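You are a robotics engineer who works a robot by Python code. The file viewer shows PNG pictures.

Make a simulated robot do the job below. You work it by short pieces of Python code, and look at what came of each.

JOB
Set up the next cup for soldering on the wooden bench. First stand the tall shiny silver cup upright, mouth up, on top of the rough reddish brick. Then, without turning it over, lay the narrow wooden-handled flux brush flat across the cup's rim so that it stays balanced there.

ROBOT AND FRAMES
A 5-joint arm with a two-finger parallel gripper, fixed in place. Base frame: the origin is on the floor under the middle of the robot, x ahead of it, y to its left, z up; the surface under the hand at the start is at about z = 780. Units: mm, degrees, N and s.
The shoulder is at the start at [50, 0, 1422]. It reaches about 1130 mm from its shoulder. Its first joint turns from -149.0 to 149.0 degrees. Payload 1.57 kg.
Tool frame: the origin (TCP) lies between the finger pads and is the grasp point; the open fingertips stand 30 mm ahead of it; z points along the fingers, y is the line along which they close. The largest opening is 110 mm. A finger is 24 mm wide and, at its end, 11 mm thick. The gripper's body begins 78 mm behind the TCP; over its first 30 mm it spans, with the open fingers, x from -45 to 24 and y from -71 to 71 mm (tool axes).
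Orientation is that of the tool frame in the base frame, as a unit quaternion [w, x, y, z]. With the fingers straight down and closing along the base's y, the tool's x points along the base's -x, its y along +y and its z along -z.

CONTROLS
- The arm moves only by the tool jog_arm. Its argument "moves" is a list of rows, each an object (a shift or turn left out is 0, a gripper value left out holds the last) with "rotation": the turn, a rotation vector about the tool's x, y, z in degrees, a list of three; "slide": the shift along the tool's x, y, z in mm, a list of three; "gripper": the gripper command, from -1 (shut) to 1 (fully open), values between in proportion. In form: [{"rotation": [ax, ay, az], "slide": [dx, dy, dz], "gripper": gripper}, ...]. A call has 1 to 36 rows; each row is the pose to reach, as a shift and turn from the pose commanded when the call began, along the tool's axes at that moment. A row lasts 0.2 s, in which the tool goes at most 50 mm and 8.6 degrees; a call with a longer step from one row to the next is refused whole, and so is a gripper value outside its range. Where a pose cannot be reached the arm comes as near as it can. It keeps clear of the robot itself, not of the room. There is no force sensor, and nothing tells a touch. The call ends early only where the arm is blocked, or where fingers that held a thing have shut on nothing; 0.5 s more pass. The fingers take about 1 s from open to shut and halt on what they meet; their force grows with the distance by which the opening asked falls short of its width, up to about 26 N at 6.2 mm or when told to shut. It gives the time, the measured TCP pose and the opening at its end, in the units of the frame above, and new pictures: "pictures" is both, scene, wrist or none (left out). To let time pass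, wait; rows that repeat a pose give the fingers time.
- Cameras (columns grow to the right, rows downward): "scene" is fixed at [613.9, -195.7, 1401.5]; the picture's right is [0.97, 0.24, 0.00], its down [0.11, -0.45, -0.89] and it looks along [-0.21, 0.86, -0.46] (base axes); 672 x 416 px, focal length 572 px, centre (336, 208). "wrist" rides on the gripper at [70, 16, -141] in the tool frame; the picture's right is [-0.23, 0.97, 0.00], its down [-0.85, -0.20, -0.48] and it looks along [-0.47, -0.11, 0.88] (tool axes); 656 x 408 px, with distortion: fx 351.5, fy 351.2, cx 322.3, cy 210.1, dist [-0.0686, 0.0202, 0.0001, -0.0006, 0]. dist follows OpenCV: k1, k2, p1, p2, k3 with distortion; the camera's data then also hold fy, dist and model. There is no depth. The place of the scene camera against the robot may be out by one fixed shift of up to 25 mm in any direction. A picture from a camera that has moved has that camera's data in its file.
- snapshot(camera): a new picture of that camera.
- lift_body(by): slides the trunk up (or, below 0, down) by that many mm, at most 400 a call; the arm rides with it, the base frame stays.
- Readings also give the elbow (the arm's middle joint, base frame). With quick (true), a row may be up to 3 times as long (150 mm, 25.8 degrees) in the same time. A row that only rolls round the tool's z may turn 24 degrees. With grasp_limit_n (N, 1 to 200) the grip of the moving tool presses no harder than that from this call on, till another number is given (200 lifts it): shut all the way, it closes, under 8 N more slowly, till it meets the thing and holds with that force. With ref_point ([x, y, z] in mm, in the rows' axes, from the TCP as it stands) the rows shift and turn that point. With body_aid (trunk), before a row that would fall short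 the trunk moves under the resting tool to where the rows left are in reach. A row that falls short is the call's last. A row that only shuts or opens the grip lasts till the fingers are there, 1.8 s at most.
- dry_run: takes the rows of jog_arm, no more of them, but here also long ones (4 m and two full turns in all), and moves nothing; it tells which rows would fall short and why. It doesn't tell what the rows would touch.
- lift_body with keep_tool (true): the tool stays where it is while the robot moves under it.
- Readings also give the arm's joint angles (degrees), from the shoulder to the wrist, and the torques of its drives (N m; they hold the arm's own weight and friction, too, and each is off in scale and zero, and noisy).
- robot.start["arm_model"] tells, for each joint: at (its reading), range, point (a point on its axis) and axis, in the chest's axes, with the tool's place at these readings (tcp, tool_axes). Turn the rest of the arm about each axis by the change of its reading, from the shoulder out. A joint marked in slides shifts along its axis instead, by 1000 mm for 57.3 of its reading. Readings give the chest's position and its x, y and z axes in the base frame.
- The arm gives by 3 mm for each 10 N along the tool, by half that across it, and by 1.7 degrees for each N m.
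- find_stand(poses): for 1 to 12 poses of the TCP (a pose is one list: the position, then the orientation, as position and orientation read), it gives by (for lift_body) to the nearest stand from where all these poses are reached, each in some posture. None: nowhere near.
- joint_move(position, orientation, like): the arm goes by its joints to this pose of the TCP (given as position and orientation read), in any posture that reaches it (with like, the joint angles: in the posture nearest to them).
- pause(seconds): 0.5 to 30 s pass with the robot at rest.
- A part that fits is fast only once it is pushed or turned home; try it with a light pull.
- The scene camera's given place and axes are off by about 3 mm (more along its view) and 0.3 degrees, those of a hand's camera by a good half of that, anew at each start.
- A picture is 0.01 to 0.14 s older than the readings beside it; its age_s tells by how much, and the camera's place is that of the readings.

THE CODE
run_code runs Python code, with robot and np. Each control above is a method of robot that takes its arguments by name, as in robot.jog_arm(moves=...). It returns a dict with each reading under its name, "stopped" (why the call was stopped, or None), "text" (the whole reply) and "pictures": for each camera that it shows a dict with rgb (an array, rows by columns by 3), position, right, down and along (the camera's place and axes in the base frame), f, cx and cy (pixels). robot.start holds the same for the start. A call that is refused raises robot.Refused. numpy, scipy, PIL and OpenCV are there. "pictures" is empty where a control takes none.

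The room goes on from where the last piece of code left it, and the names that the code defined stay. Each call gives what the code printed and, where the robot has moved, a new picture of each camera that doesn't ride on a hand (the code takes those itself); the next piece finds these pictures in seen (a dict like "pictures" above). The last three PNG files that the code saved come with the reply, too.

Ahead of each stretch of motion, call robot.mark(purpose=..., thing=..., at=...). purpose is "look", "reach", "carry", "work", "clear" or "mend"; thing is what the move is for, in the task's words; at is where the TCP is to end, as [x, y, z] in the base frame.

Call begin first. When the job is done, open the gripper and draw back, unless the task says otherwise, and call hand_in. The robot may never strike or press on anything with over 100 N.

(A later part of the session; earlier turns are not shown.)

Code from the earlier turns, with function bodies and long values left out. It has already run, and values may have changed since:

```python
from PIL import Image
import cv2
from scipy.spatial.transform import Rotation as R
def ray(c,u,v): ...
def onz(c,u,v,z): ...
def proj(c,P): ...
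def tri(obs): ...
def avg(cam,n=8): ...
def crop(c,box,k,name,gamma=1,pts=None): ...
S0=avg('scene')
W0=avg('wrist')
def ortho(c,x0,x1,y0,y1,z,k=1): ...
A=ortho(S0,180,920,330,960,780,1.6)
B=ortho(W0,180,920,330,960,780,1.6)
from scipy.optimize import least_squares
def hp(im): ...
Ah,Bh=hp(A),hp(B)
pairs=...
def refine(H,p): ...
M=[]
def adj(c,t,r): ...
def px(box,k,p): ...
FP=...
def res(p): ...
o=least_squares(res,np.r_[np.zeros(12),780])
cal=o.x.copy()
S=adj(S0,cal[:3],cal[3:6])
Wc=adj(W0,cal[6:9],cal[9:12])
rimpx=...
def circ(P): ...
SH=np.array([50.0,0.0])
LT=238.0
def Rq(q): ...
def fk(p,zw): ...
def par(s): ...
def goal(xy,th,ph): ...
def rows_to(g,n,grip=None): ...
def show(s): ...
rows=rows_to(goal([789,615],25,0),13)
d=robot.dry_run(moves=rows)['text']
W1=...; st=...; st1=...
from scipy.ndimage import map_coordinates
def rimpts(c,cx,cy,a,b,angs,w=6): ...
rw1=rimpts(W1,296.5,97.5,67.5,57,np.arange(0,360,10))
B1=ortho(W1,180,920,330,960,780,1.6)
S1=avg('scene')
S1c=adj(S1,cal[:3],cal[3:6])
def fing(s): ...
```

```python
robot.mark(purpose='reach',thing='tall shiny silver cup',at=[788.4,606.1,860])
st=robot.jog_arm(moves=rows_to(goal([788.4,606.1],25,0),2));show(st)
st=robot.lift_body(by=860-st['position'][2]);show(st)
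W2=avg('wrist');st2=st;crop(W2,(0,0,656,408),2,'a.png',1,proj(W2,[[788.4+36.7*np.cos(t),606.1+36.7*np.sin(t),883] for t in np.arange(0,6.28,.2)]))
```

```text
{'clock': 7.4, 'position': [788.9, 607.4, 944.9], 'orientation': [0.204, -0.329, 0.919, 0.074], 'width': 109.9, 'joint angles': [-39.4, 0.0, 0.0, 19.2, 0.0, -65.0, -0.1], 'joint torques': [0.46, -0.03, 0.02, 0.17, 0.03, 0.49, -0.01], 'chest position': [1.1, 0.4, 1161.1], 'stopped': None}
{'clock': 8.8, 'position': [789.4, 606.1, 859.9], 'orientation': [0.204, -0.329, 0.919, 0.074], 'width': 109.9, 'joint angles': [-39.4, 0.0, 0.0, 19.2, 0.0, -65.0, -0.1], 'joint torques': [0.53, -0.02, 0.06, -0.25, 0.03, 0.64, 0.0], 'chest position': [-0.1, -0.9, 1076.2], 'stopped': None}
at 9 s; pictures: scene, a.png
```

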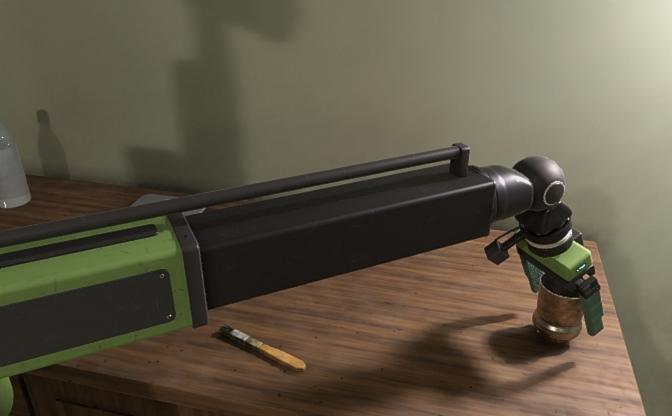

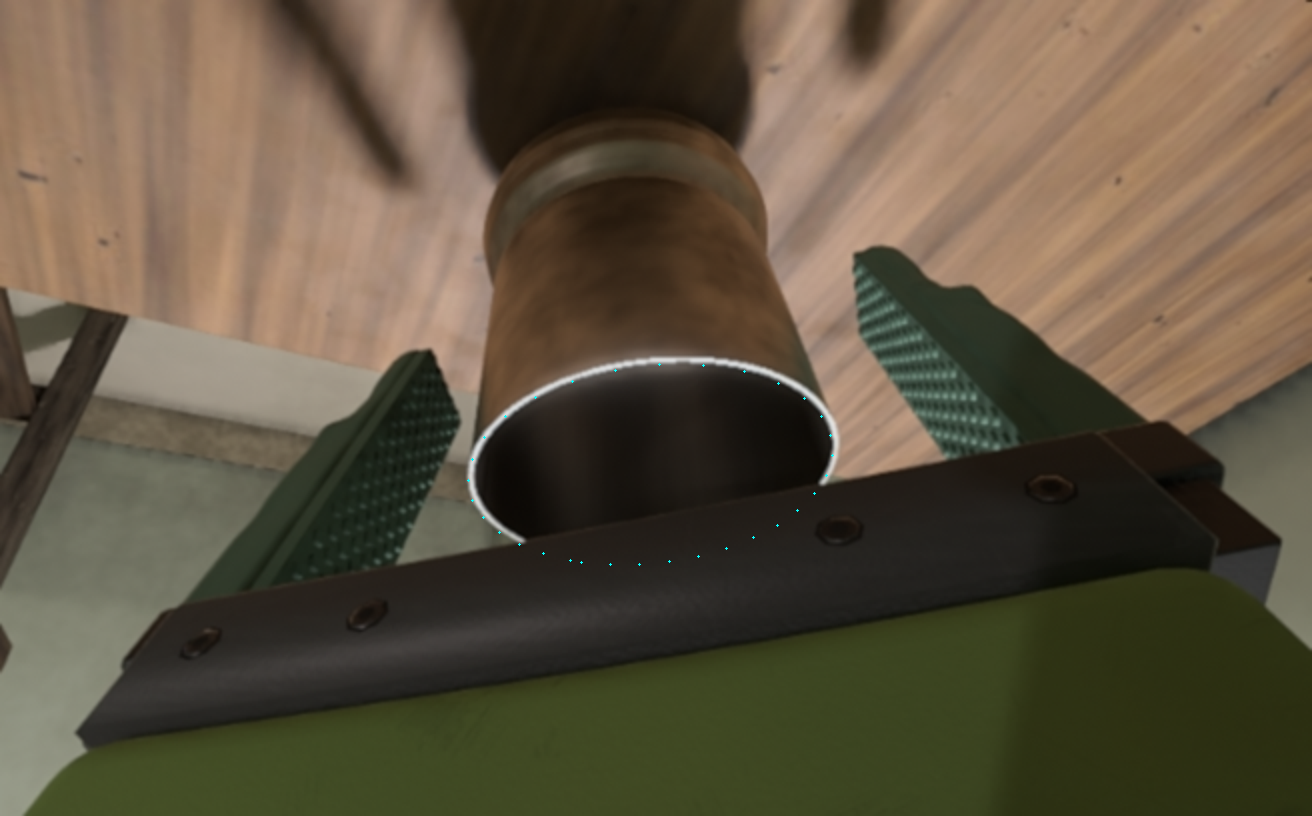

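```python
st=robot.jog_arm(moves=[{'gripper':-1}],grasp_limit_n=18);show(st)
W3=avg('wrist',4);st3=st;crop(W3,(0,0,656,408),2,'a.png')
if 66<st['width']<80:
    robot.mark(purpose='carry',thing='tall shiny silver cup',at=[330,755,943])
    st=robot.lift_body(by=120);show(st)
    W4=avg('wrist',4);st4=st;crop(W4,(0,0,656,408),2,'b.png')
```

```text
{'clock': 10.5, 'position': [789.0, 605.5, 859.8], 'orientation': [0.204, -0.331, 0.919, 0.073], 'width': 74.2, 'joint angles': [-39.4, 0.0, 0.0, 19.2, 0.0, -65.0, 0.0], 'joint torques': [-0.23, -0.04, 0.01, -0.35, 0.01, 0.52, 0.02], 'chest position': [-0.1, -0.9, 1076.7], 'stopped': None}
{'clock': 12.3, 'position': [788.9, 606.3, 980.5], 'orientation': [0.204, -0.328, 0.919, 0.072], 'width': 74.2, 'joint angles': [-39.4, 0.0, 0.0, 19.2, 0.0, -65.1, 0.0], 'joint torques': [-0.39, -0.04, 0.01, -0.23, 0.02, 0.62, 0.03], 'chest position': [-0.3, 0.3, 1195.1], 'stopped': None}
at 12 s; pictures: scene, a.png, b.png
```

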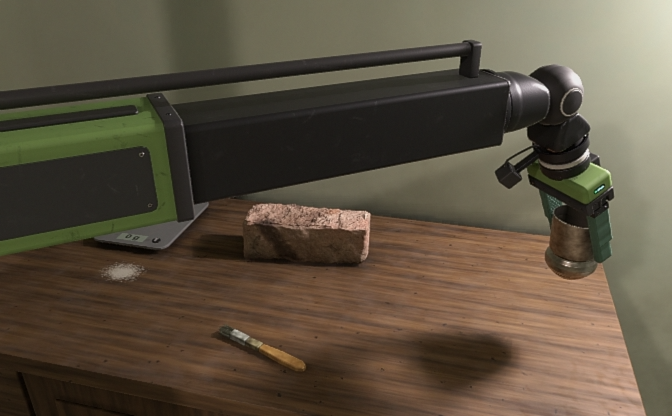

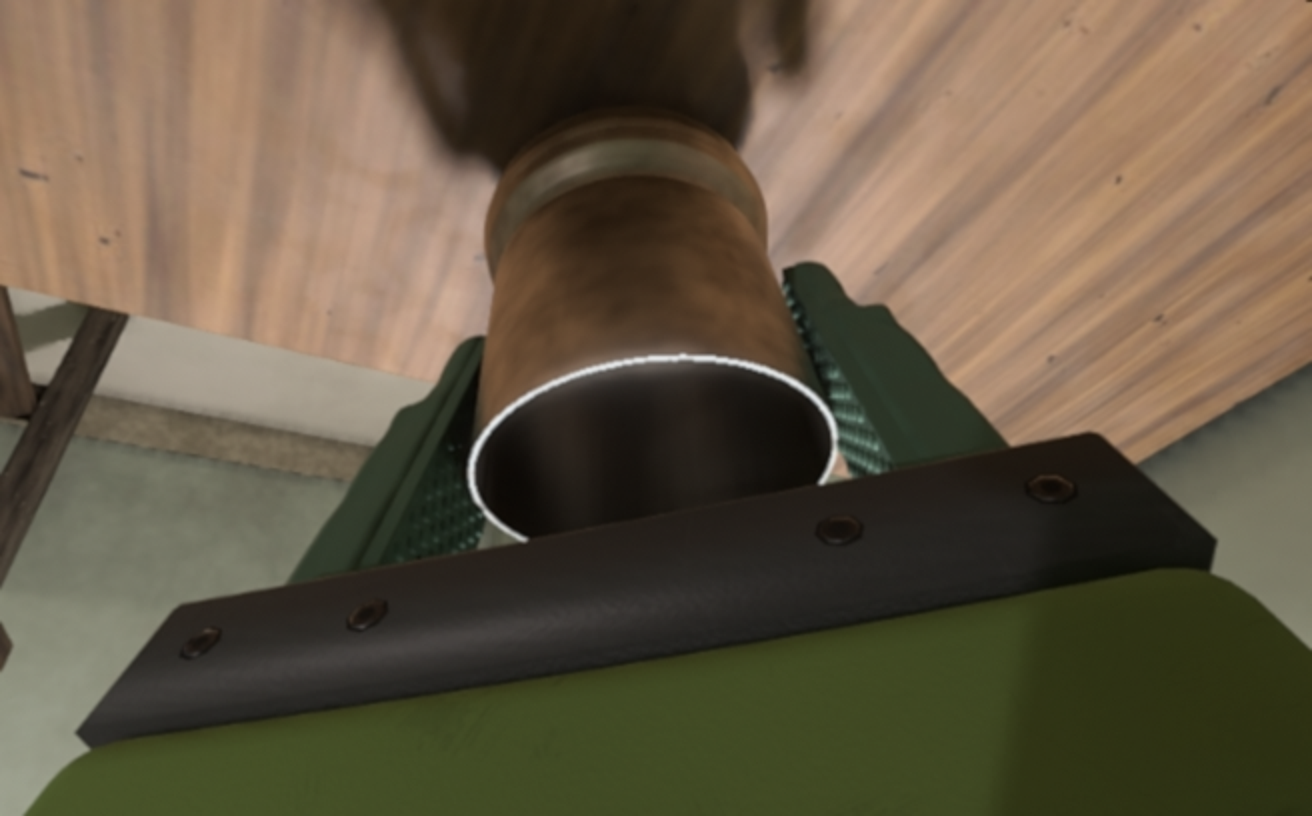

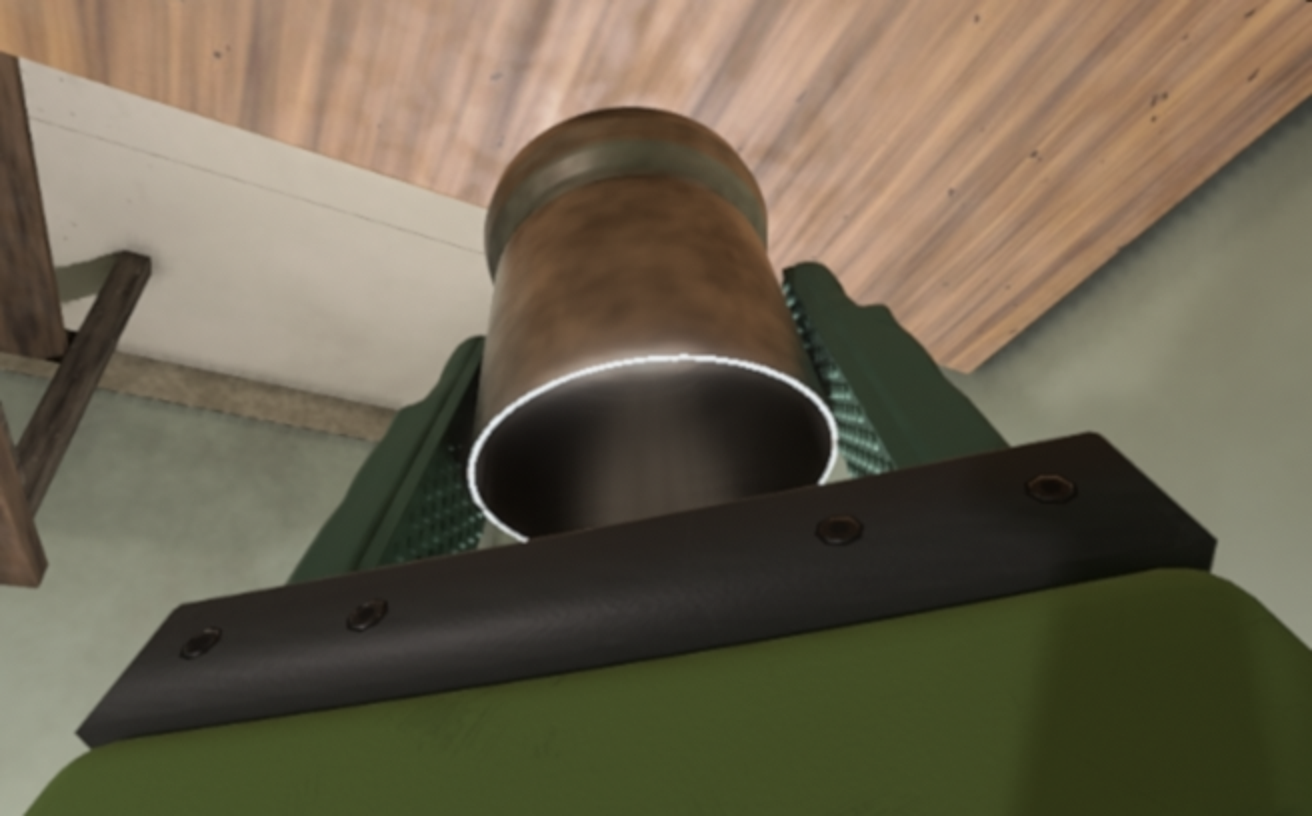

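```python
rows=rows_to(goal([332,752],25,0),18)
d=robot.dry_run(moves=rows)['text'];print(d)
if 'every row' in d:
    robot.mark(purpose='carry',thing='tall shiny silver cup',at=[332,752,944])
    st=robot.jog_arm(moves=rows);show(st)
    W5=avg('wrist');st5=st;crop(W5,(0,0,656,408),2,'a.png')
    Image.fromarray(np.r_[ortho(W5,180,480,690,820,864,4),ortho(S,180,480,690,820,864,4)]).save('b.png')
```

```text
every row is in reach
{'clock': 16.3, 'position': [331.9, 752.8, 981.2], 'orientation': [0.179, -0.554, 0.804, 0.121], 'width': 74.2, 'joint angles': [-69.5, 0.0, 0.0, 10.5, -0.4, -65.0, 0.4], 'joint torques': [-0.27, -0.02, 0.06, 0.34, 0.11, 0.61, 0.01], 'chest position': [-0.4, 0.4, 1195.2], 'stopped': None}
at 16 s; pictures: scene, a.png, b.png
```

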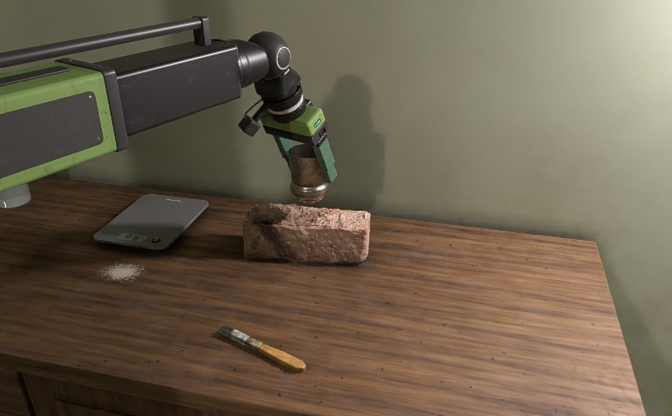

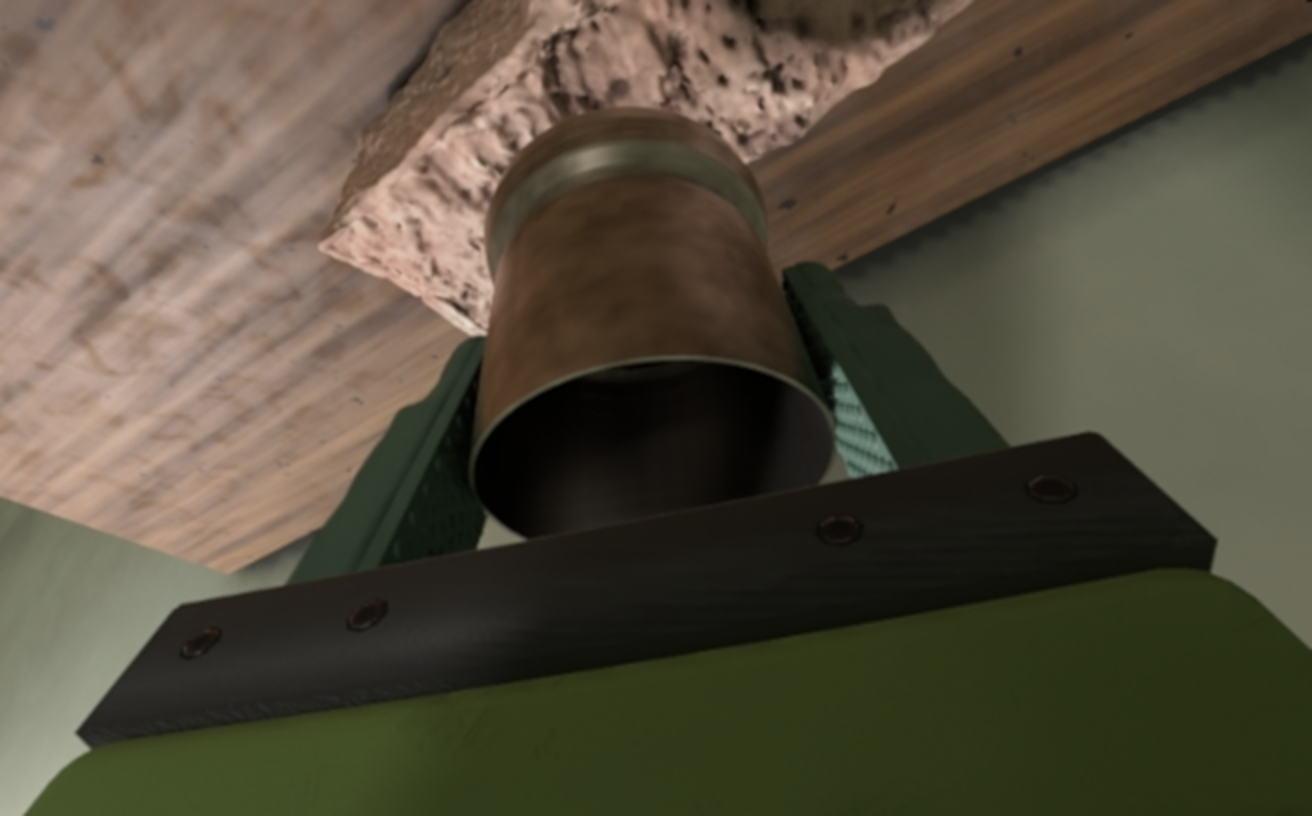

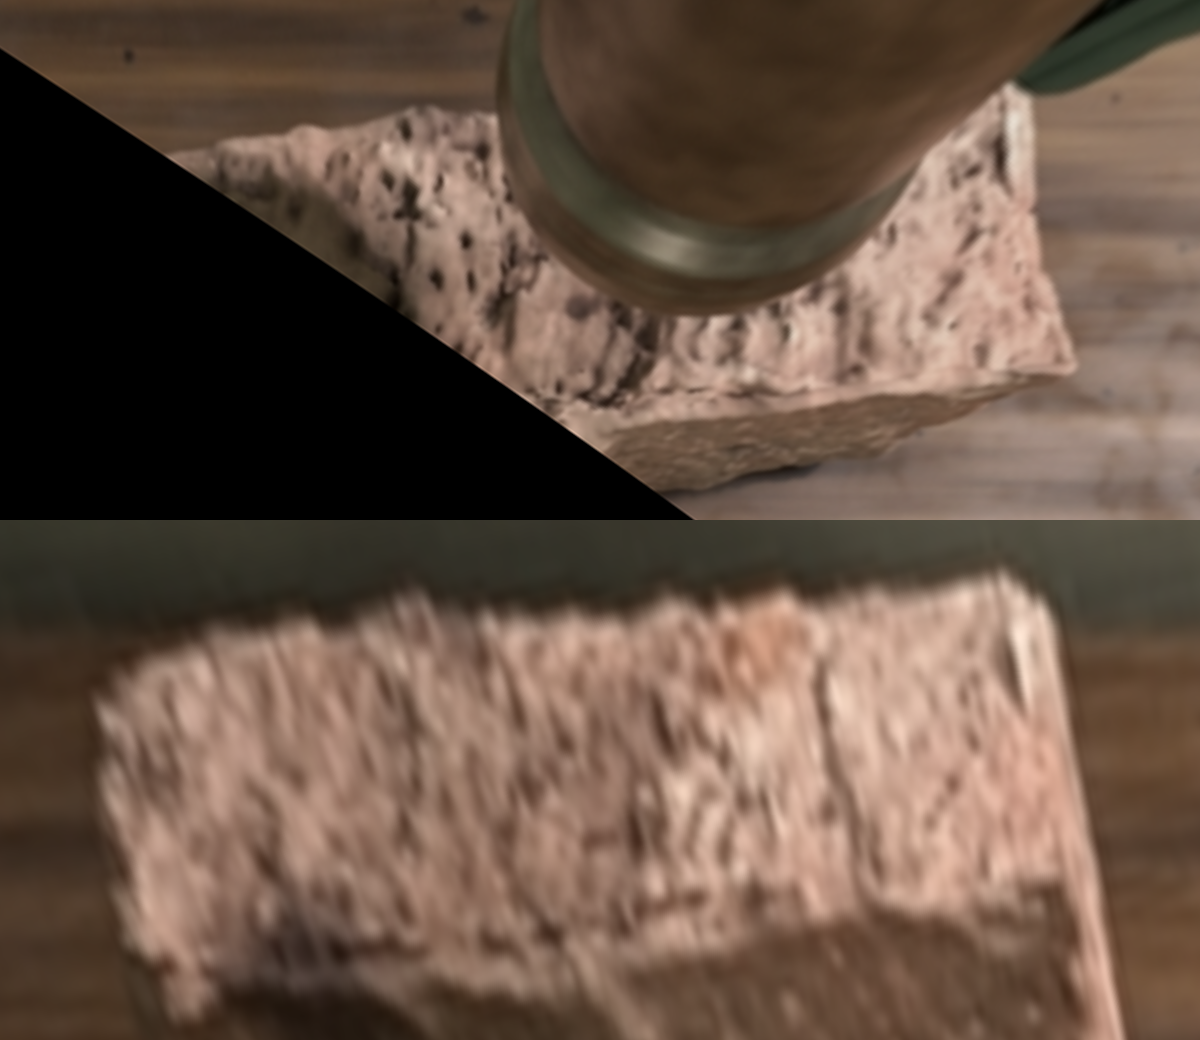

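```python
S5=avg('scene')
views={'W0':(W0,robot.start),'W1':(W1,st1),'W2':(W2,st2),'W4':(W4,st4),'W5':(W5,st5)}
def mask(c,polys):
    m=np.full((408,656,3),255,np.uint8)
    for p in polys: cv2.fillPoly(m,[np.array(p)//2],(0,0,0))
    d=dict(c);d['rgb']=m;return d
hand_open=[[(0,816),(0,700),(180,590),(410,335),(470,400),(440,550),(930,450),(840,330),(840,235),(980,275),(1312,480),(1312,816)]]
cupm=[[(270,590),(470,320),(470,180),(560,100),(700,95),(780,190),(830,250),(1020,440),(600,600)]]
masks={'W0':hand_open,'W1':hand_open+[[(440,0),(740,0),(740,330),(440,330)]],'W2':hand_open+cupm+[[(250,0),(900,0),(760,200),(380,200)]],'W4':hand_open+cupm,'W5':hand_open+cupm+[[(450,0),(1000,0),(480,360),(300,250)]]}
def tmatch(c1,c2,m2,z=780,k=1.6,h=28,sr=16,thr=.6):
    box=(150,885,365,935)
    a=hp(ortho(c1,*box,z,k));b=hp(ortho(c2,*box,z,k));m=cv2.erode(ortho(m2,*box,z,k)[...,0],np.ones((15,15)))
    a=cv2.Sobel(a,-1,1,0)*.5+a*.5;b=cv2.Sobel(b,-1,1,0)*.5+b*.5
    out=[]
    for y in range(h+sr,a.shape[0]-h-sr,40):
        for x in range(h+sr,a.shape[1]-h-sr,40):
            if m[y-h:y+h,x-h:x+h].min()<250: continue
            if (np.array([box[0]+x/k,box[3]-y/k,z])-c2['position'])@c2['along']<50: continue
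            r=cv2.matchTemplate(a[y-h-sr:y+h+sr,x-h-sr:x+h+sr],b[y-h:y+h,x-h:x+h],cv2.TM_CCOEFF_NORMED)
            j,i=np.unravel_index(r.argmax(),r.shape)
            if r.max()<thr or min(i,j)<4 or max(i,j)>2*sr-4: continue
            if r[j,i]-max(r[j,i-4],r[j,i+4])<.12: continue
            dx=i-sr+.5*(r[j,i-1]-r[j,i+1])/(r[j,i-1]-2*r[j,i]+r[j,i+1]);dy=j-sr+.5*(r[j-1,i]-r[j+1,i])/(r[j-1,i]-2*r[j,i]+r[j+1,i])
            out.append((proj(c1,[box[0]+(x+dx)/k,box[3]-(y+dy)/k,z])[0],proj(c2,[box[0]+x/k,box[3]-y/k,z])[0]))
    return out
TM={n:tmatch(S,c,mask(c,masks[n])) for n,(c,s) in views.items()};print({n:len(v) for n,v in TM.items()})
def ridge(c,C,r,angs,w=3):
    g=c['rgb'].astype(float).min(2);out=[]
    for t in np.radians(angs):
        s=np.arange(-w,w,.05);q=proj(c,np.array(C)+np.outer(r+s,[np.cos(t),np.sin(t),0]));val=map_coordinates(g,[q[:,1],q[:,0]],order=3);out.append(q[val.argmax()])
    return np.array(out)
rw2=ridge(W2,[788.4,606.1,883],36.7,np.arange(110,320,10))
rs=ridge(S,[786.5,607.3,883],36.7,np.arange(180,340,10),4)
def onzs(c,pts,z): return np.array([onz(c,*p,z) for p in pts])
names=list(views)
def wcam(p,c,s,e=np.zeros(6)):
    Q=Rq(s['orientation']);return adj(c,Q.apply(p[6:9])+e[:3],Q.apply(p[9:12])+e[3:])
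def res2(p):
    s=adj(S0,p[:3],p[3:6]);z=p[12];r=[];C=p[13:16];rad=p[16]
    for i,n in enumerate(names):
        e=p[17+6*i:23+6*i];w=wcam(p,*views[n],e);r+=list(e[:3]/.6)+list(e[3:]/.15)
        if TM[n]: r+=list(((proj(s,onzs(w,[b for a,b in TM[n]],z))-[a for a,b in TM[n]])/.3).ravel())
        if n in('W1','W2'): r+=list((np.linalg.norm(onzs(w,rw1 if n=='W1' else rw2,C[2])[:,:2]-C[:2],axis=1)-rad)/.3)
    r+=list((np.linalg.norm(onzs(s,rs,C[2])[:,:2]-C[:2],axis=1)-rad)/.8)
    r+=list((np.linalg.norm(onzs(s,rimpx,C[2])[:,:2]-C[:2],axis=1)-rad)/1)
    for P,q in FP: r+=list((proj(s,P)[0]-px((285,40),8,q))/1)
    return r+list(p[:3]/14)+list(p[3:6]/.25)+list(p[6:9]/1.2)+list(p[9:12]/.17)+[(z-780)/5]
o=least_squares(res2,np.r_[cal[:6],np.zeros(6),780,788.4,606.1,883,36.7,np.zeros(6*len(names))],loss='soft_l1');cal2=o.x
print(o.x[:17],o.cost,len(o.fun));print(np.sqrt(np.diag(np.linalg.inv(o.jac.T@o.jac)))[:17]);print(o.x[17:].reshape(-1,6))
S=adj(S0,cal2[:3],cal2[3:6]);W5c=wcam(cal2,W5,st5,cal2[-6:])
crop(S5,(260,130,380,240),9,'a.png',.7)
zs=np.arange(852,876,.5);box=(200,460,700,810)
def hp2(im,s1):
    g=np.log(cv2.cvtColor(im,cv2.COLOR_RGB2GRAY).astype(np.float32)+5); return cv2.GaussianBlur(g,(0,0),sigmaX=s1[0],sigmaY=s1[1])-cv2.GaussianBlur(g,(0,0),10)
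def ncc(a,b,s):
    G=lambda x:cv2.GaussianBlur(x,(0,0),s);return (G(a*b)-G(a)*G(b))/np.sqrt(np.maximum((G(a*a)-G(a)**2)*(G(b*b)-G(b)**2),1e-12))
V=np.array([ncc(hp2(ortho(S,*box,z,2),(.5,.5)),hp2(ortho(W5c,*box,z,2),(1.3,3)),12) for z in zs])
print('   ',*['%9d'%x for x in range(280,440,15)])
for y in range(790,715,-10): print(y,*['%5.1f/%.1f'%(zs[V[:,(810-y)*2,(x-200)*2].argmax()],V[:,(810-y)*2,(x-200)*2].max()) for x in range(280,440,15)])
```

```text
{'W0': 75, 'W1': 9, 'W2': 10, 'W4': 11, 'W5': 1}
[  9.05   4.47  -4.73  -0.    -0.07   0.15   0.77  -0.14  -0.91   0.01
  -0.29   0.09 778.91 788.97 606.36 882.86  37.21] 34.66330564029961 348
[1.88 2.11 1.17 0.04 0.05 0.13 0.8  1.1  0.9  0.09 0.11 0.12 1.05 1.03
 1.18 0.95 0.16]
[[-0.26 -0.12  0.12 -0.02 -0.02 -0.02]
 [-0.55 -0.42  0.63  0.08  0.02  0.05]
 [ 0.45  0.11  0.05  0.01 -0.07 -0.1 ]
 [-0.02  0.31 -0.77 -0.01  0.05 -0.04]
 [ 0.02  0.06  0.07  0.04 -0.05  0.03]]
          280       295       310       325       340       355       370       385       400       415       430
790 866.5/0.5 864.0/0.5 864.0/0.3 873.5/0.4 859.5/0.2 856.0/0.4 857.0/0.3 868.5/0.6 864.0/0.2 871.0/0.4 861.5/0.7
780 863.5/0.7 863.0/0.7 862.0/0.4 875.5/0.3 864.0/0.2 857.5/0.5 858.0/0.3 868.5/0.4 875.5/0.2 861.5/0.2 861.5/0.8
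770 861.5/0.8 861.0/0.8 859.5/0.4 861.5/0.2 852.5/0.4 858.5/0.4 859.5/0.1 863.5/0.2 863.0/0.2 862.5/0.4 862.0/0.5
760 860.0/0.6 860.0/0.8 859.5/0.6 859.0/0.2 855.0/0.3 860.0/0.3 862.0/0.2 858.0/0.2 862.5/0.4 863.5/0.6 863.5/0.6
750 860.0/0.4 860.0/0.6 860.0/0.6 859.0/0.6 858.0/0.3 855.5/0.3 864.0/0.3 859.5/0.3 861.0/0.6 864.0/0.8 864.0/0.6
740 862.5/0.2 863.0/0.3 862.0/0.5 859.0/0.7 867.0/0.2 865.0/0.3 865.0/0.5 866.5/0.5 861.0/0.6 864.0/0.8 863.5/0.8
730 865.5/0.3 852.0/0.5 865.5/0.1 852.0/0.2 865.5/0.4 865.0/0.5 865.5/0.7 866.5/0.3 862.0/0.6 862.5/0.7 863.0/0.7
720 869.0/0.1 866.5/0.3 874.0/-0.1 852.0/0.6 860.0/0.4 859.0/0.6 864.5/0.6 862.5/0.7 862.5/0.7 861.5/0.8 862.0/0.6
at 16 s; pictures: a.png
```

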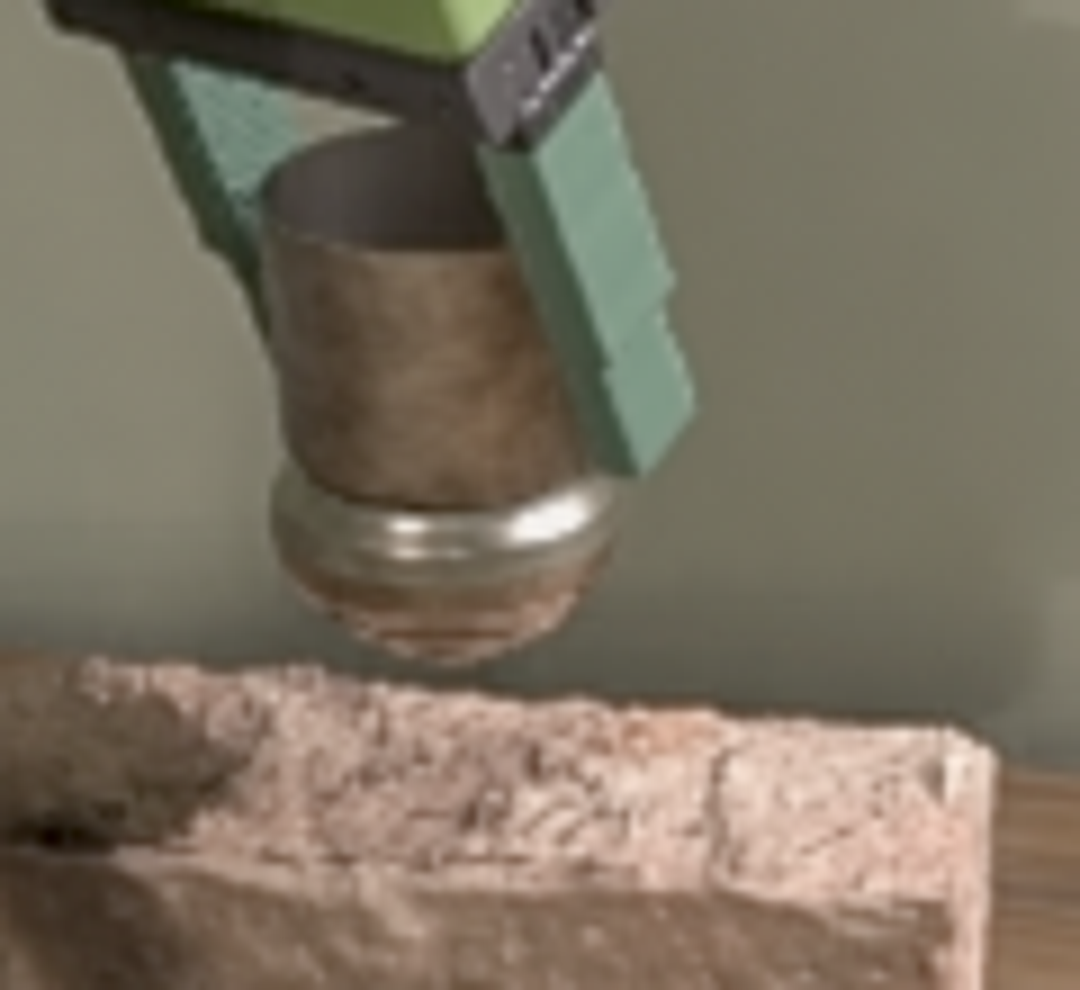

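```python
robot.mark(purpose='carry',thing='tall shiny silver cup',at=[302,753,943])
st=robot.jog_arm(moves=rows_to(goal([302,753],25,0),3));show(st)
W6=avg('wrist');st6=st;crop(W6,(130,0,530,200),3,'a.png',.8)
st=robot.lift_body(by=952-st['position'][2]);show(st)
W7=avg('wrist');st7=st;crop(W7,(130,0,530,200),3,'b.png',.8)
S7=adj(avg('scene'),cal2[:3],cal2[3:6]);P=np.array(st['position'])
ring=lambda C,r,n=36:np.array(C)+r*np.c_[np.cos(np.arange(n)*2*np.pi/n),np.sin(np.arange(n)*2*np.pi/n),np.zeros(n)]
crop(S7,(240,140,360,250),9,'c.png',.7,proj(S7,np.r_[ring(P+[0,0,23],37.2),ring(P-[0,0,81],20)]))
```

```text
{'clock': 17.3, 'position': [301.4, 752.2, 979.7], 'orientation': [0.177, -0.57, 0.792, 0.124], 'width': 74.2, 'joint angles': [-71.6, 0.0, 0.0, 9.9, -0.3, -65.0, 0.1], 'joint torques': [0.34, -0.05, 0.05, 0.2, 0.09, 0.62, -0.02], 'chest position': [-0.5, 0.4, 1195.2], 'stopped': None}
{'clock': 18.2, 'position': [304.1, 753.2, 951.8], 'orientation': [0.177, -0.57, 0.793, 0.124], 'width': 74.2, 'joint angles': [-71.5, 0.0, 0.0, 10.0, -0.3, -65.1, 0.1], 'joint torques': [-0.06, -0.04, 0.04, 0.43, 0.01, 0.59, 0.04], 'chest position': [0.0, 0.9, 1168.2], 'stopped': None}
at 18 s; pictures: scene, a.png, b.png, c.png
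```

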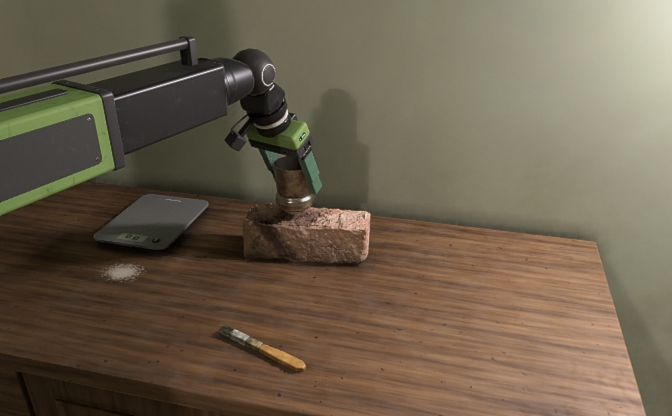

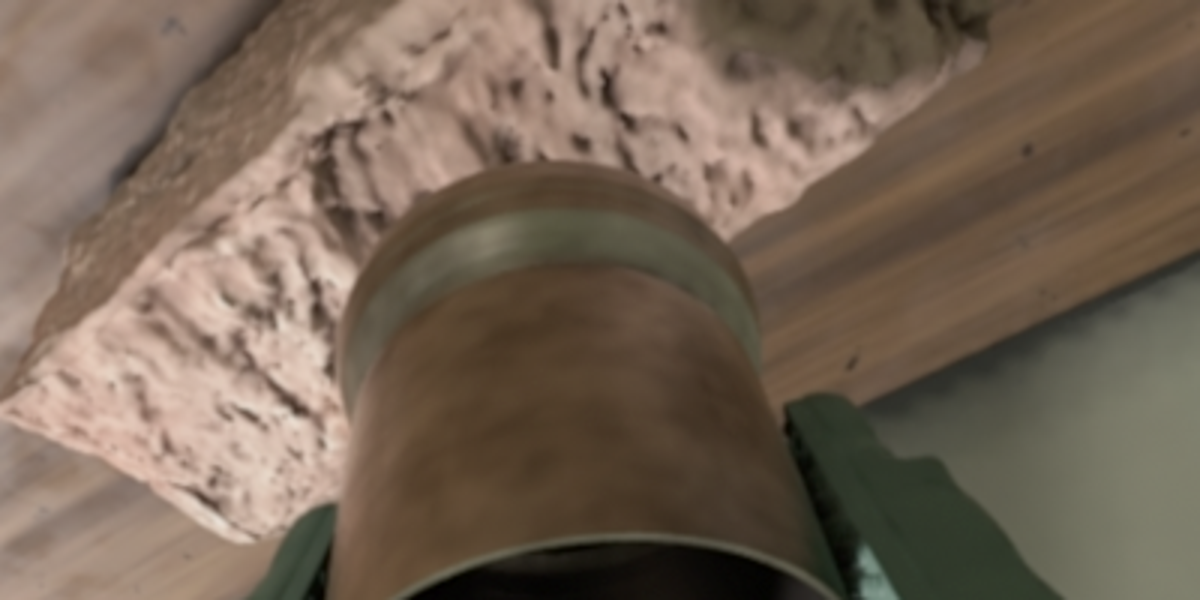

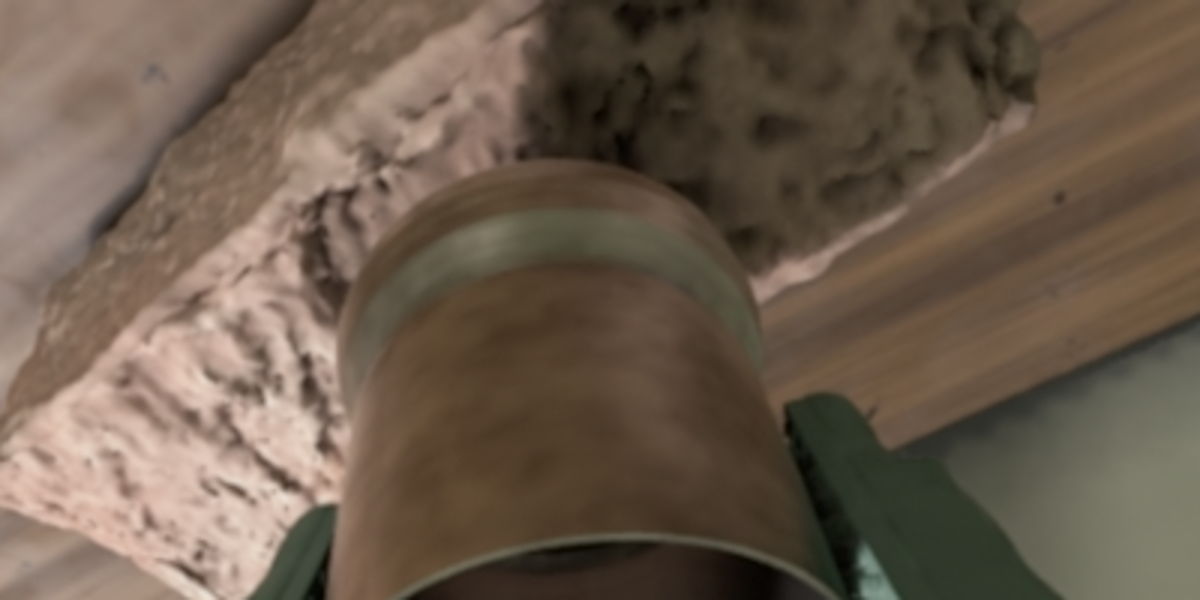

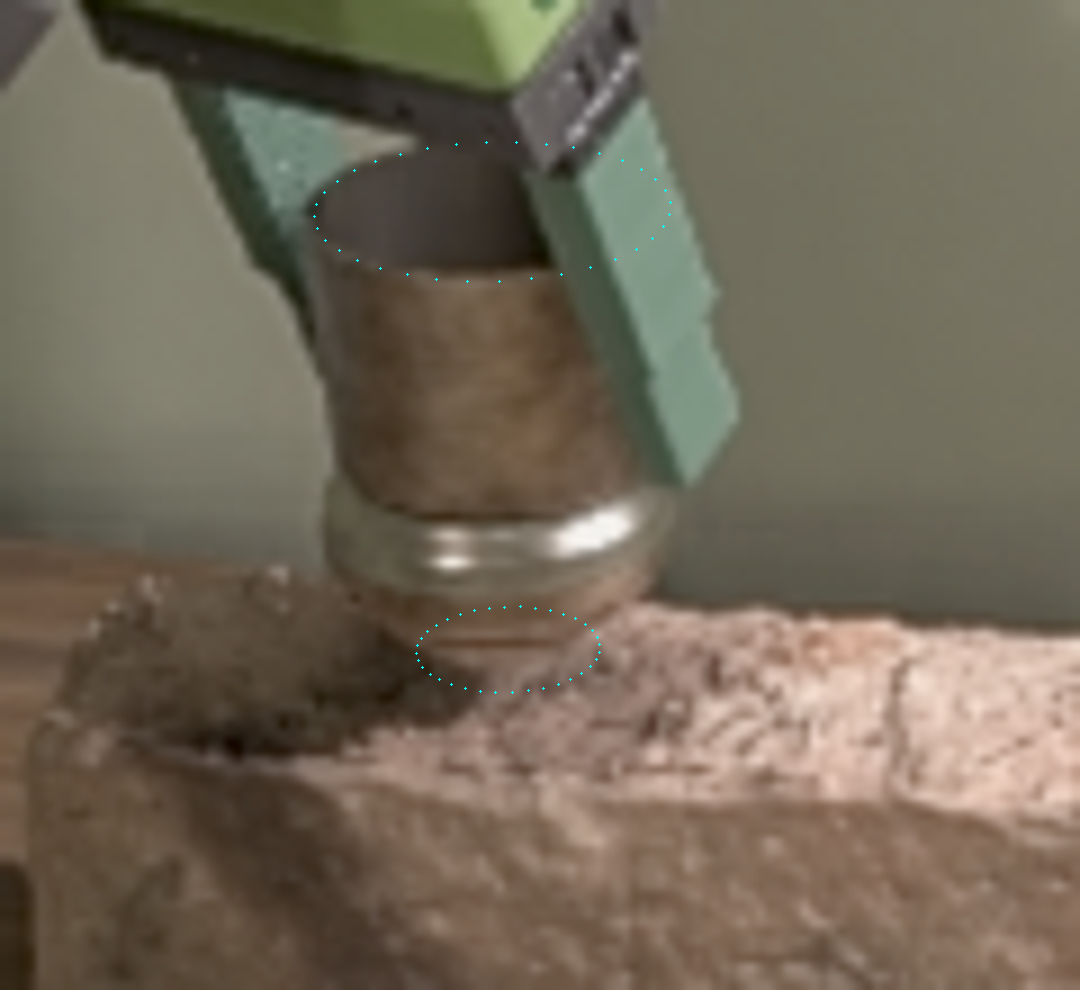

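```python
W6c=wcam(cal2,W6,st6);W7c=wcam(cal2,W7,st7)
zs=np.arange(845,880,.5)
for nm,c1,c2,s1,s2,w in (('W5-W6',W5c,W6c,(.7,.7),(.7,.7),6),('S-W6',S,W6c,(.5,.5),(1.3,3),12)):
    V=np.array([ncc(hp2(ortho(c1,*box,z,2),s1),hp2(ortho(c2,*box,z,2),s2),w) for z in zs])
    xs=range(250,440,10);print(nm);print('   ',*['%5d'%x for x in xs])
    for y in range(790,710,-5): print(y,*[('%5.1f'%zs[V[:,(810-y)*2,(x-200)*2].argmax()] if V[:,(810-y)*2,(x-200)*2].max()>(.85 if w==6 else .5) else '    .') for x in xs])
Image.fromarray(ortho(W6c,180,480,690,820,862,4)).save('a.png')
```

```text
W5-W6
      250   260   270   280   290   300   310   320   330   340   350   360   370   380   390   400   410   420   430
790 860.0 866.0     .     .     .     .     .     .     .     .     .     .     .     .     .     .     .     . 861.0
785 861.0 871.5     .     .     .     .     .     .     .     .     .     .     .     .     .     .     .     . 861.0
780 876.0 879.0     .     .     .     .     .     .     .     .     .     .     .     .     .     .     . 862.0 861.0
775     .     . 860.5     .     .     .     .     .     .     .     .     .     .     .     .     .     . 862.5 862.0
770     .     .     .     .     .     .     .     .     .     .     .     .     .     .     .     .     . 862.0 862.0
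765     .     .     . 856.0     .     .     .     .     .     .     .     .     .     .     .     .     . 861.5 861.5
760     .     .     . 857.0     .     .     .     .     .     .     .     .     .     .     .     . 861.5 862.0 862.0
755     .     .     .     . 855.0     .     .     .     .     .     .     .     .     .     .     . 863.0 862.5 862.5
750     .     .     .     .     .     .     .     .     .     .     .     .     .     .     . 860.5 862.5 863.0 862.5
745     .     .     .     .     .     .     .     . 853.0 855.0     .     .     .     . 859.0 861.0 862.0 863.0 863.0
740     .     .     .     .     .     . 858.5     . 855.5 856.5 856.5     . 862.0 863.5 859.0 860.5 862.0 864.0 863.0
735     .     .     .     .     .     .     .     . 855.5 857.0 860.5 862.5 864.5 865.0 858.5 860.5 862.0 863.0 862.5
730     .     .     .     .     .     .     .     . 856.0 857.5 862.0 862.0 864.5 864.0 858.5 861.5 862.5 862.5 862.5
725     .     .     .     .     .     .     .     . 857.0 859.0 861.0 860.5 862.5 863.0 859.0 861.5 861.5 856.5 862.5
720     .     .     .     .     .     .     .     . 862.0 861.0 859.0 858.0 860.5 862.0 861.0 868.5 866.0 855.5 845.0
715     .     .     .     .     .     .     .     .     . 868.0 864.0 864.0 870.5 872.0 879.5 878.5 870.0 859.0 872.5
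S-W6
      250   260   270   280   290   300   310   320   330   340   350   360   370   380   390   400   410   420   430
790 866.0 865.5     .     .     .     .     . 874.5 874.5     .     . 864.0     .     .     . 863.0 862.0 862.0 861.5
785 866.0 865.5     .     .     .     .     . 874.5 875.0     .     .     . 873.0     . 864.0 863.0     . 862.0 861.5
780 865.0 863.5     .     .     .     .     . 874.5 875.5 875.0     .     .     . 864.0 864.0 863.0     . 861.5 861.5
775 863.5 863.0 863.0     . 864.5     .     . 874.5 875.5 875.0     .     .     . 864.0 864.0 862.0 861.0 862.0 861.5
770 863.0     . 846.0 864.5 866.5     .     .     . 875.5     .     .     .     . 864.0 863.5 861.5     .     .     .
765     . 862.0 860.0 859.5     .     .     .     .     .     .     .     .     . 863.5 863.0 861.5     . 863.0     .
760     . 862.0 860.0 859.0     .     .     .     .     .     .     .     . 865.5 863.0 862.0 861.5     . 863.5 863.5
755     . 862.5 859.5 859.0 859.0     .     .     .     .     .     .     . 865.5     . 861.0 861.5 863.5 864.0 863.5
750     .     . 859.0 859.0 859.0 859.0     .     .     .     . 865.5 865.0 865.5     . 860.5 861.0 863.5 864.0 863.5
745     .     . 859.0 859.0 859.0 859.0     .     . 858.0     . 865.0 865.0 865.5     . 860.0 861.0 863.5 864.0 863.5
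740     .     .     .     .     . 859.5 861.5     . 858.5     . 865.0 865.0 865.5 866.0 860.0 861.0 863.5 864.0 863.5
735     .     .     .     .     . 861.0 862.0 859.0     .     . 865.0 865.0 865.5 866.0     . 861.0 863.0 863.5 863.5
730     .     .     .     . 850.5     . 862.5 859.5     .     . 865.0 865.0 865.5     .     . 862.0 862.0 863.0 863.0
725     .     .     .     . 851.5     .     . 860.0 848.0 848.0     .     . 865.0     .     . 862.5 862.0 861.5 862.5
720     .     .     .     . 852.0     . 857.5 860.0 860.0 859.5 859.0 858.5 864.5 863.0 862.5 862.5 862.0 861.0 862.0
715     .     .     .     . 852.5 856.0 858.0 860.0 860.0 859.5 859.0 859.0     . 862.5 862.5 862.5 861.5 861.0 862.5
at 18 s; pictures: a.png
```

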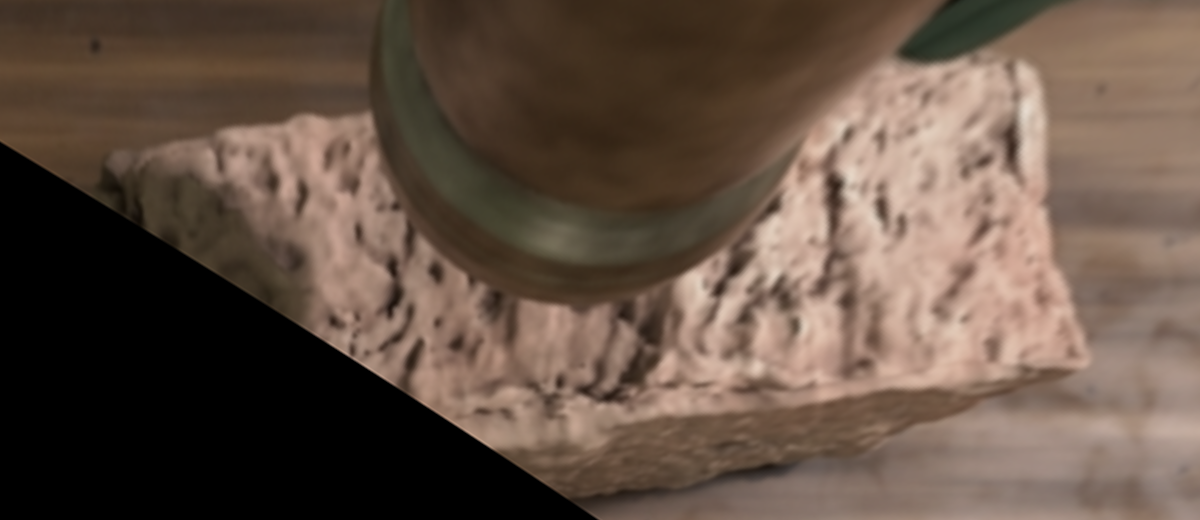

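```python
def shift(c1,c2,box):
    g=lambda c:cv2.cvtColor(c['rgb'],cv2.COLOR_RGB2GRAY).astype(np.float32)
    x0,y0,x1,y1=box;sr=10;a=g(c1)[y0:y1,x0:x1];b=g(c2)[y0-sr:y1+sr,x0-sr:x1+sr]
    r=cv2.matchTemplate(b,a,cv2.TM_CCOEFF_NORMED);j,i=np.unravel_index(r[1:-1,1:-1].argmax(),(2*sr-1,2*sr-1));j+=1;i+=1
    return np.round([i-sr+.5*(r[j,i-1]-r[j,i+1])/(r[j,i-1]-2*r[j,i]+r[j,i+1]),j-sr+.5*(r[j-1,i]-r[j+1,i])/(r[j-1,i]-2*r[j,i]+r[j+1,i]),r[j,i]],2)
def scn(): return adj(avg('scene'),cal2[:3],cal2[3:6])
st=robot.lift_body(by=-7.5);show(st)
W8=avg('wrist');S8=scn();st8=st
print('cup in wrist',shift(W7,W8,(270,170,390,205)),shift(W7,W8,(270,60,360,100)),'brick',shift(W7,W8,(150,110,230,160)))
print('cup in scene',shift(S7,S8,(278,192,312,208)),'hand',shift(S7,S8,(265,120,310,150)))
crop(S8,(240,140,360,250),9,'c.png',.7);crop(W8,(130,0,530,280),3,'b.png',.8)
```

```text
{'clock': 19.0, 'position': [302.4, 752.2, 945.1], 'orientation': [0.176, -0.571, 0.792, 0.125], 'width': 74.2, 'joint angles': [-71.5, 0.0, 0.0, 9.9, -0.2, -65.0, 0.0], 'joint torques': [0.15, -0.03, 0.03, -0.21, 0.19, -0.08, 0.09], 'chest position': [-1.1, -0.7, 1160.8], 'stopped': None}
cup in wrist [1.49 6.79 0.98] [0.78 3.98 0.97] brick [-1.06  7.12  0.99]
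cup in scene [-0.12  2.05  0.99] hand [-0.14  3.95  0.98]
at 19 s; pictures: scene, c.png, b.png
```

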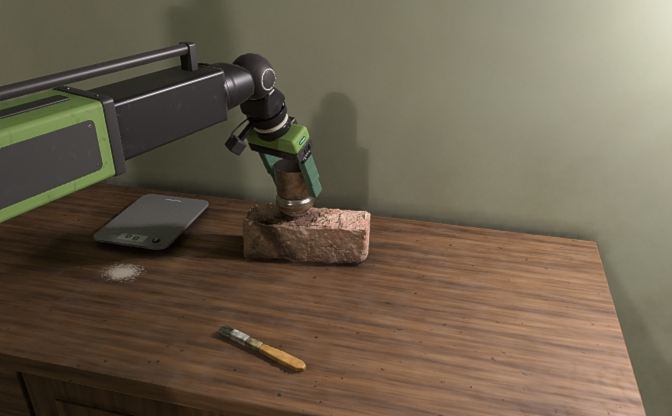

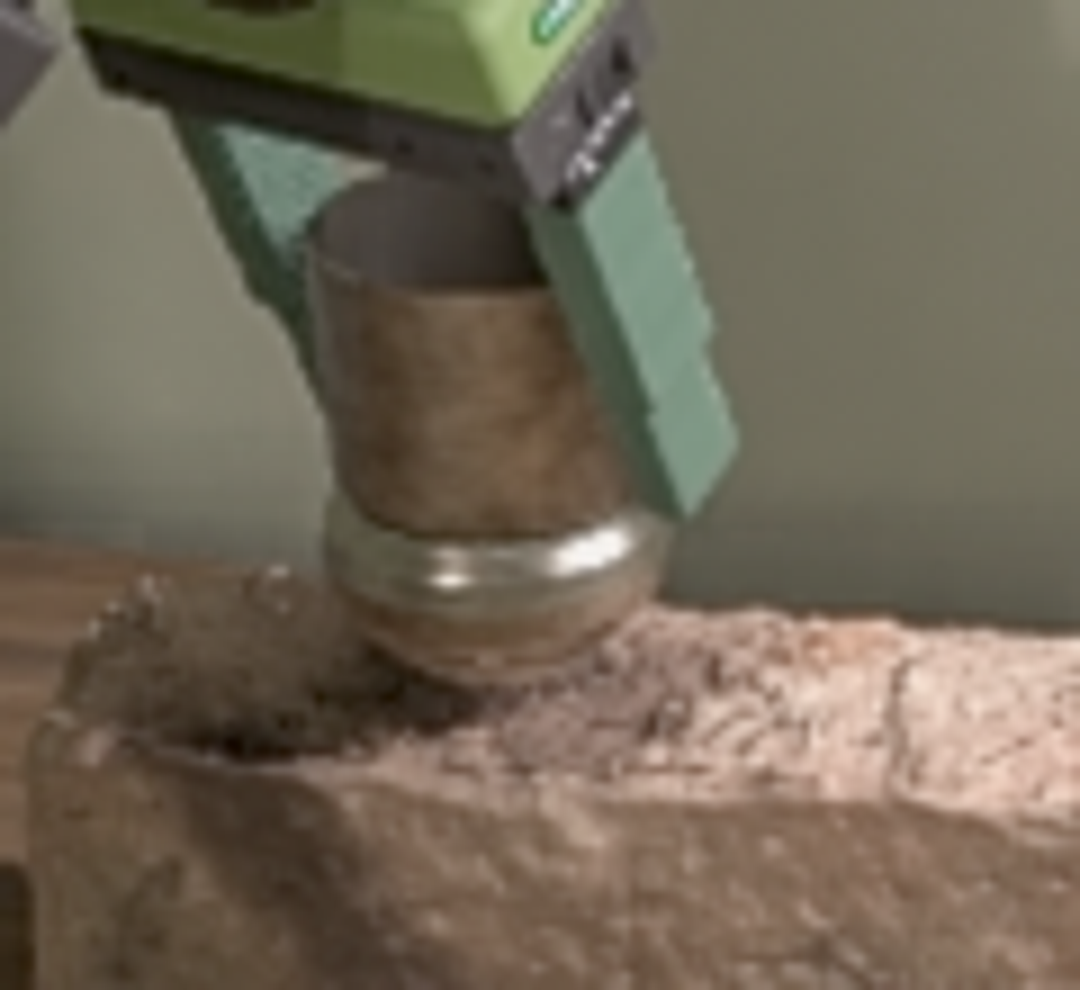

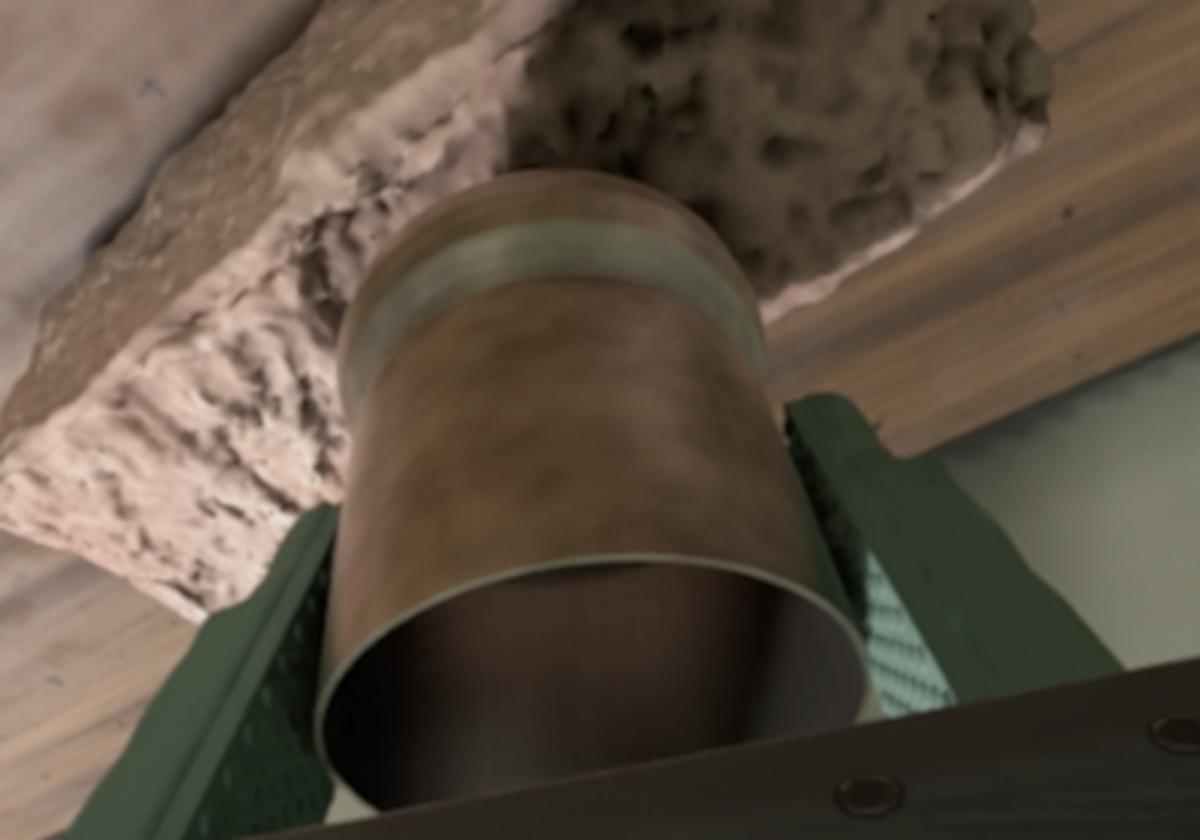

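```python
robot.mark(purpose='clear',thing='tall shiny silver cup',at=[302,752,1030])
st=robot.jog_arm(moves=[{'gripper':0.9}]);show(st)
W9=avg('wrist');S9=scn();st9=st
d=shift(W8,W9,(270,175,390,210));print('cup in wrist',d,'cup in scene',shift(S8,S9,(278,192,312,208)))
crop(W9,(130,0,530,280),3,'a.png',.8)
if abs(d[0])<8 and abs(d[1])<8 and d[2]>.8:
    st=robot.lift_body(by=85);show(st)
    W10=avg('wrist');S10=scn();st10=st
    crop(W10,(130,0,530,280),3,'b.png',.8);crop(S10,(240,140,360,250),9,'c.png',.7)
```

```text
{'clock': 19.6, 'position': [302.2, 752.3, 944.7], 'orientation': [0.176, -0.571, 0.792, 0.125], 'width': 104.2, 'joint angles': [-71.6, 0.0, 0.0, 9.9, -0.2, -65.0, 0.0], 'joint torques': [-0.38, -0.03, 0.01, 0.08, -0.03, 0.46, 0.06], 'chest position': [-1.0, -0.4, 1160.6], 'stopped': None}
cup in wrist [-1.01  1.14  0.99] cup in scene [0.17 0.16 0.92]
{'clock': 20.9, 'position': [302.1, 751.7, 1030.9], 'orientation': [0.176, -0.571, 0.792, 0.127], 'width': 104.2, 'joint angles': [-71.5, 0.0, 0.0, 9.9, 0.0, -65.0, -0.1], 'joint torques': [0.25, -0.01, 0.04, -0.11, 0.04, 0.44, 0.01], 'chest position': [-0.4, 0.5, 1246.7], 'stopped': None}
at 21 s; pictures: scene, a.png, b.png, c.png
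```

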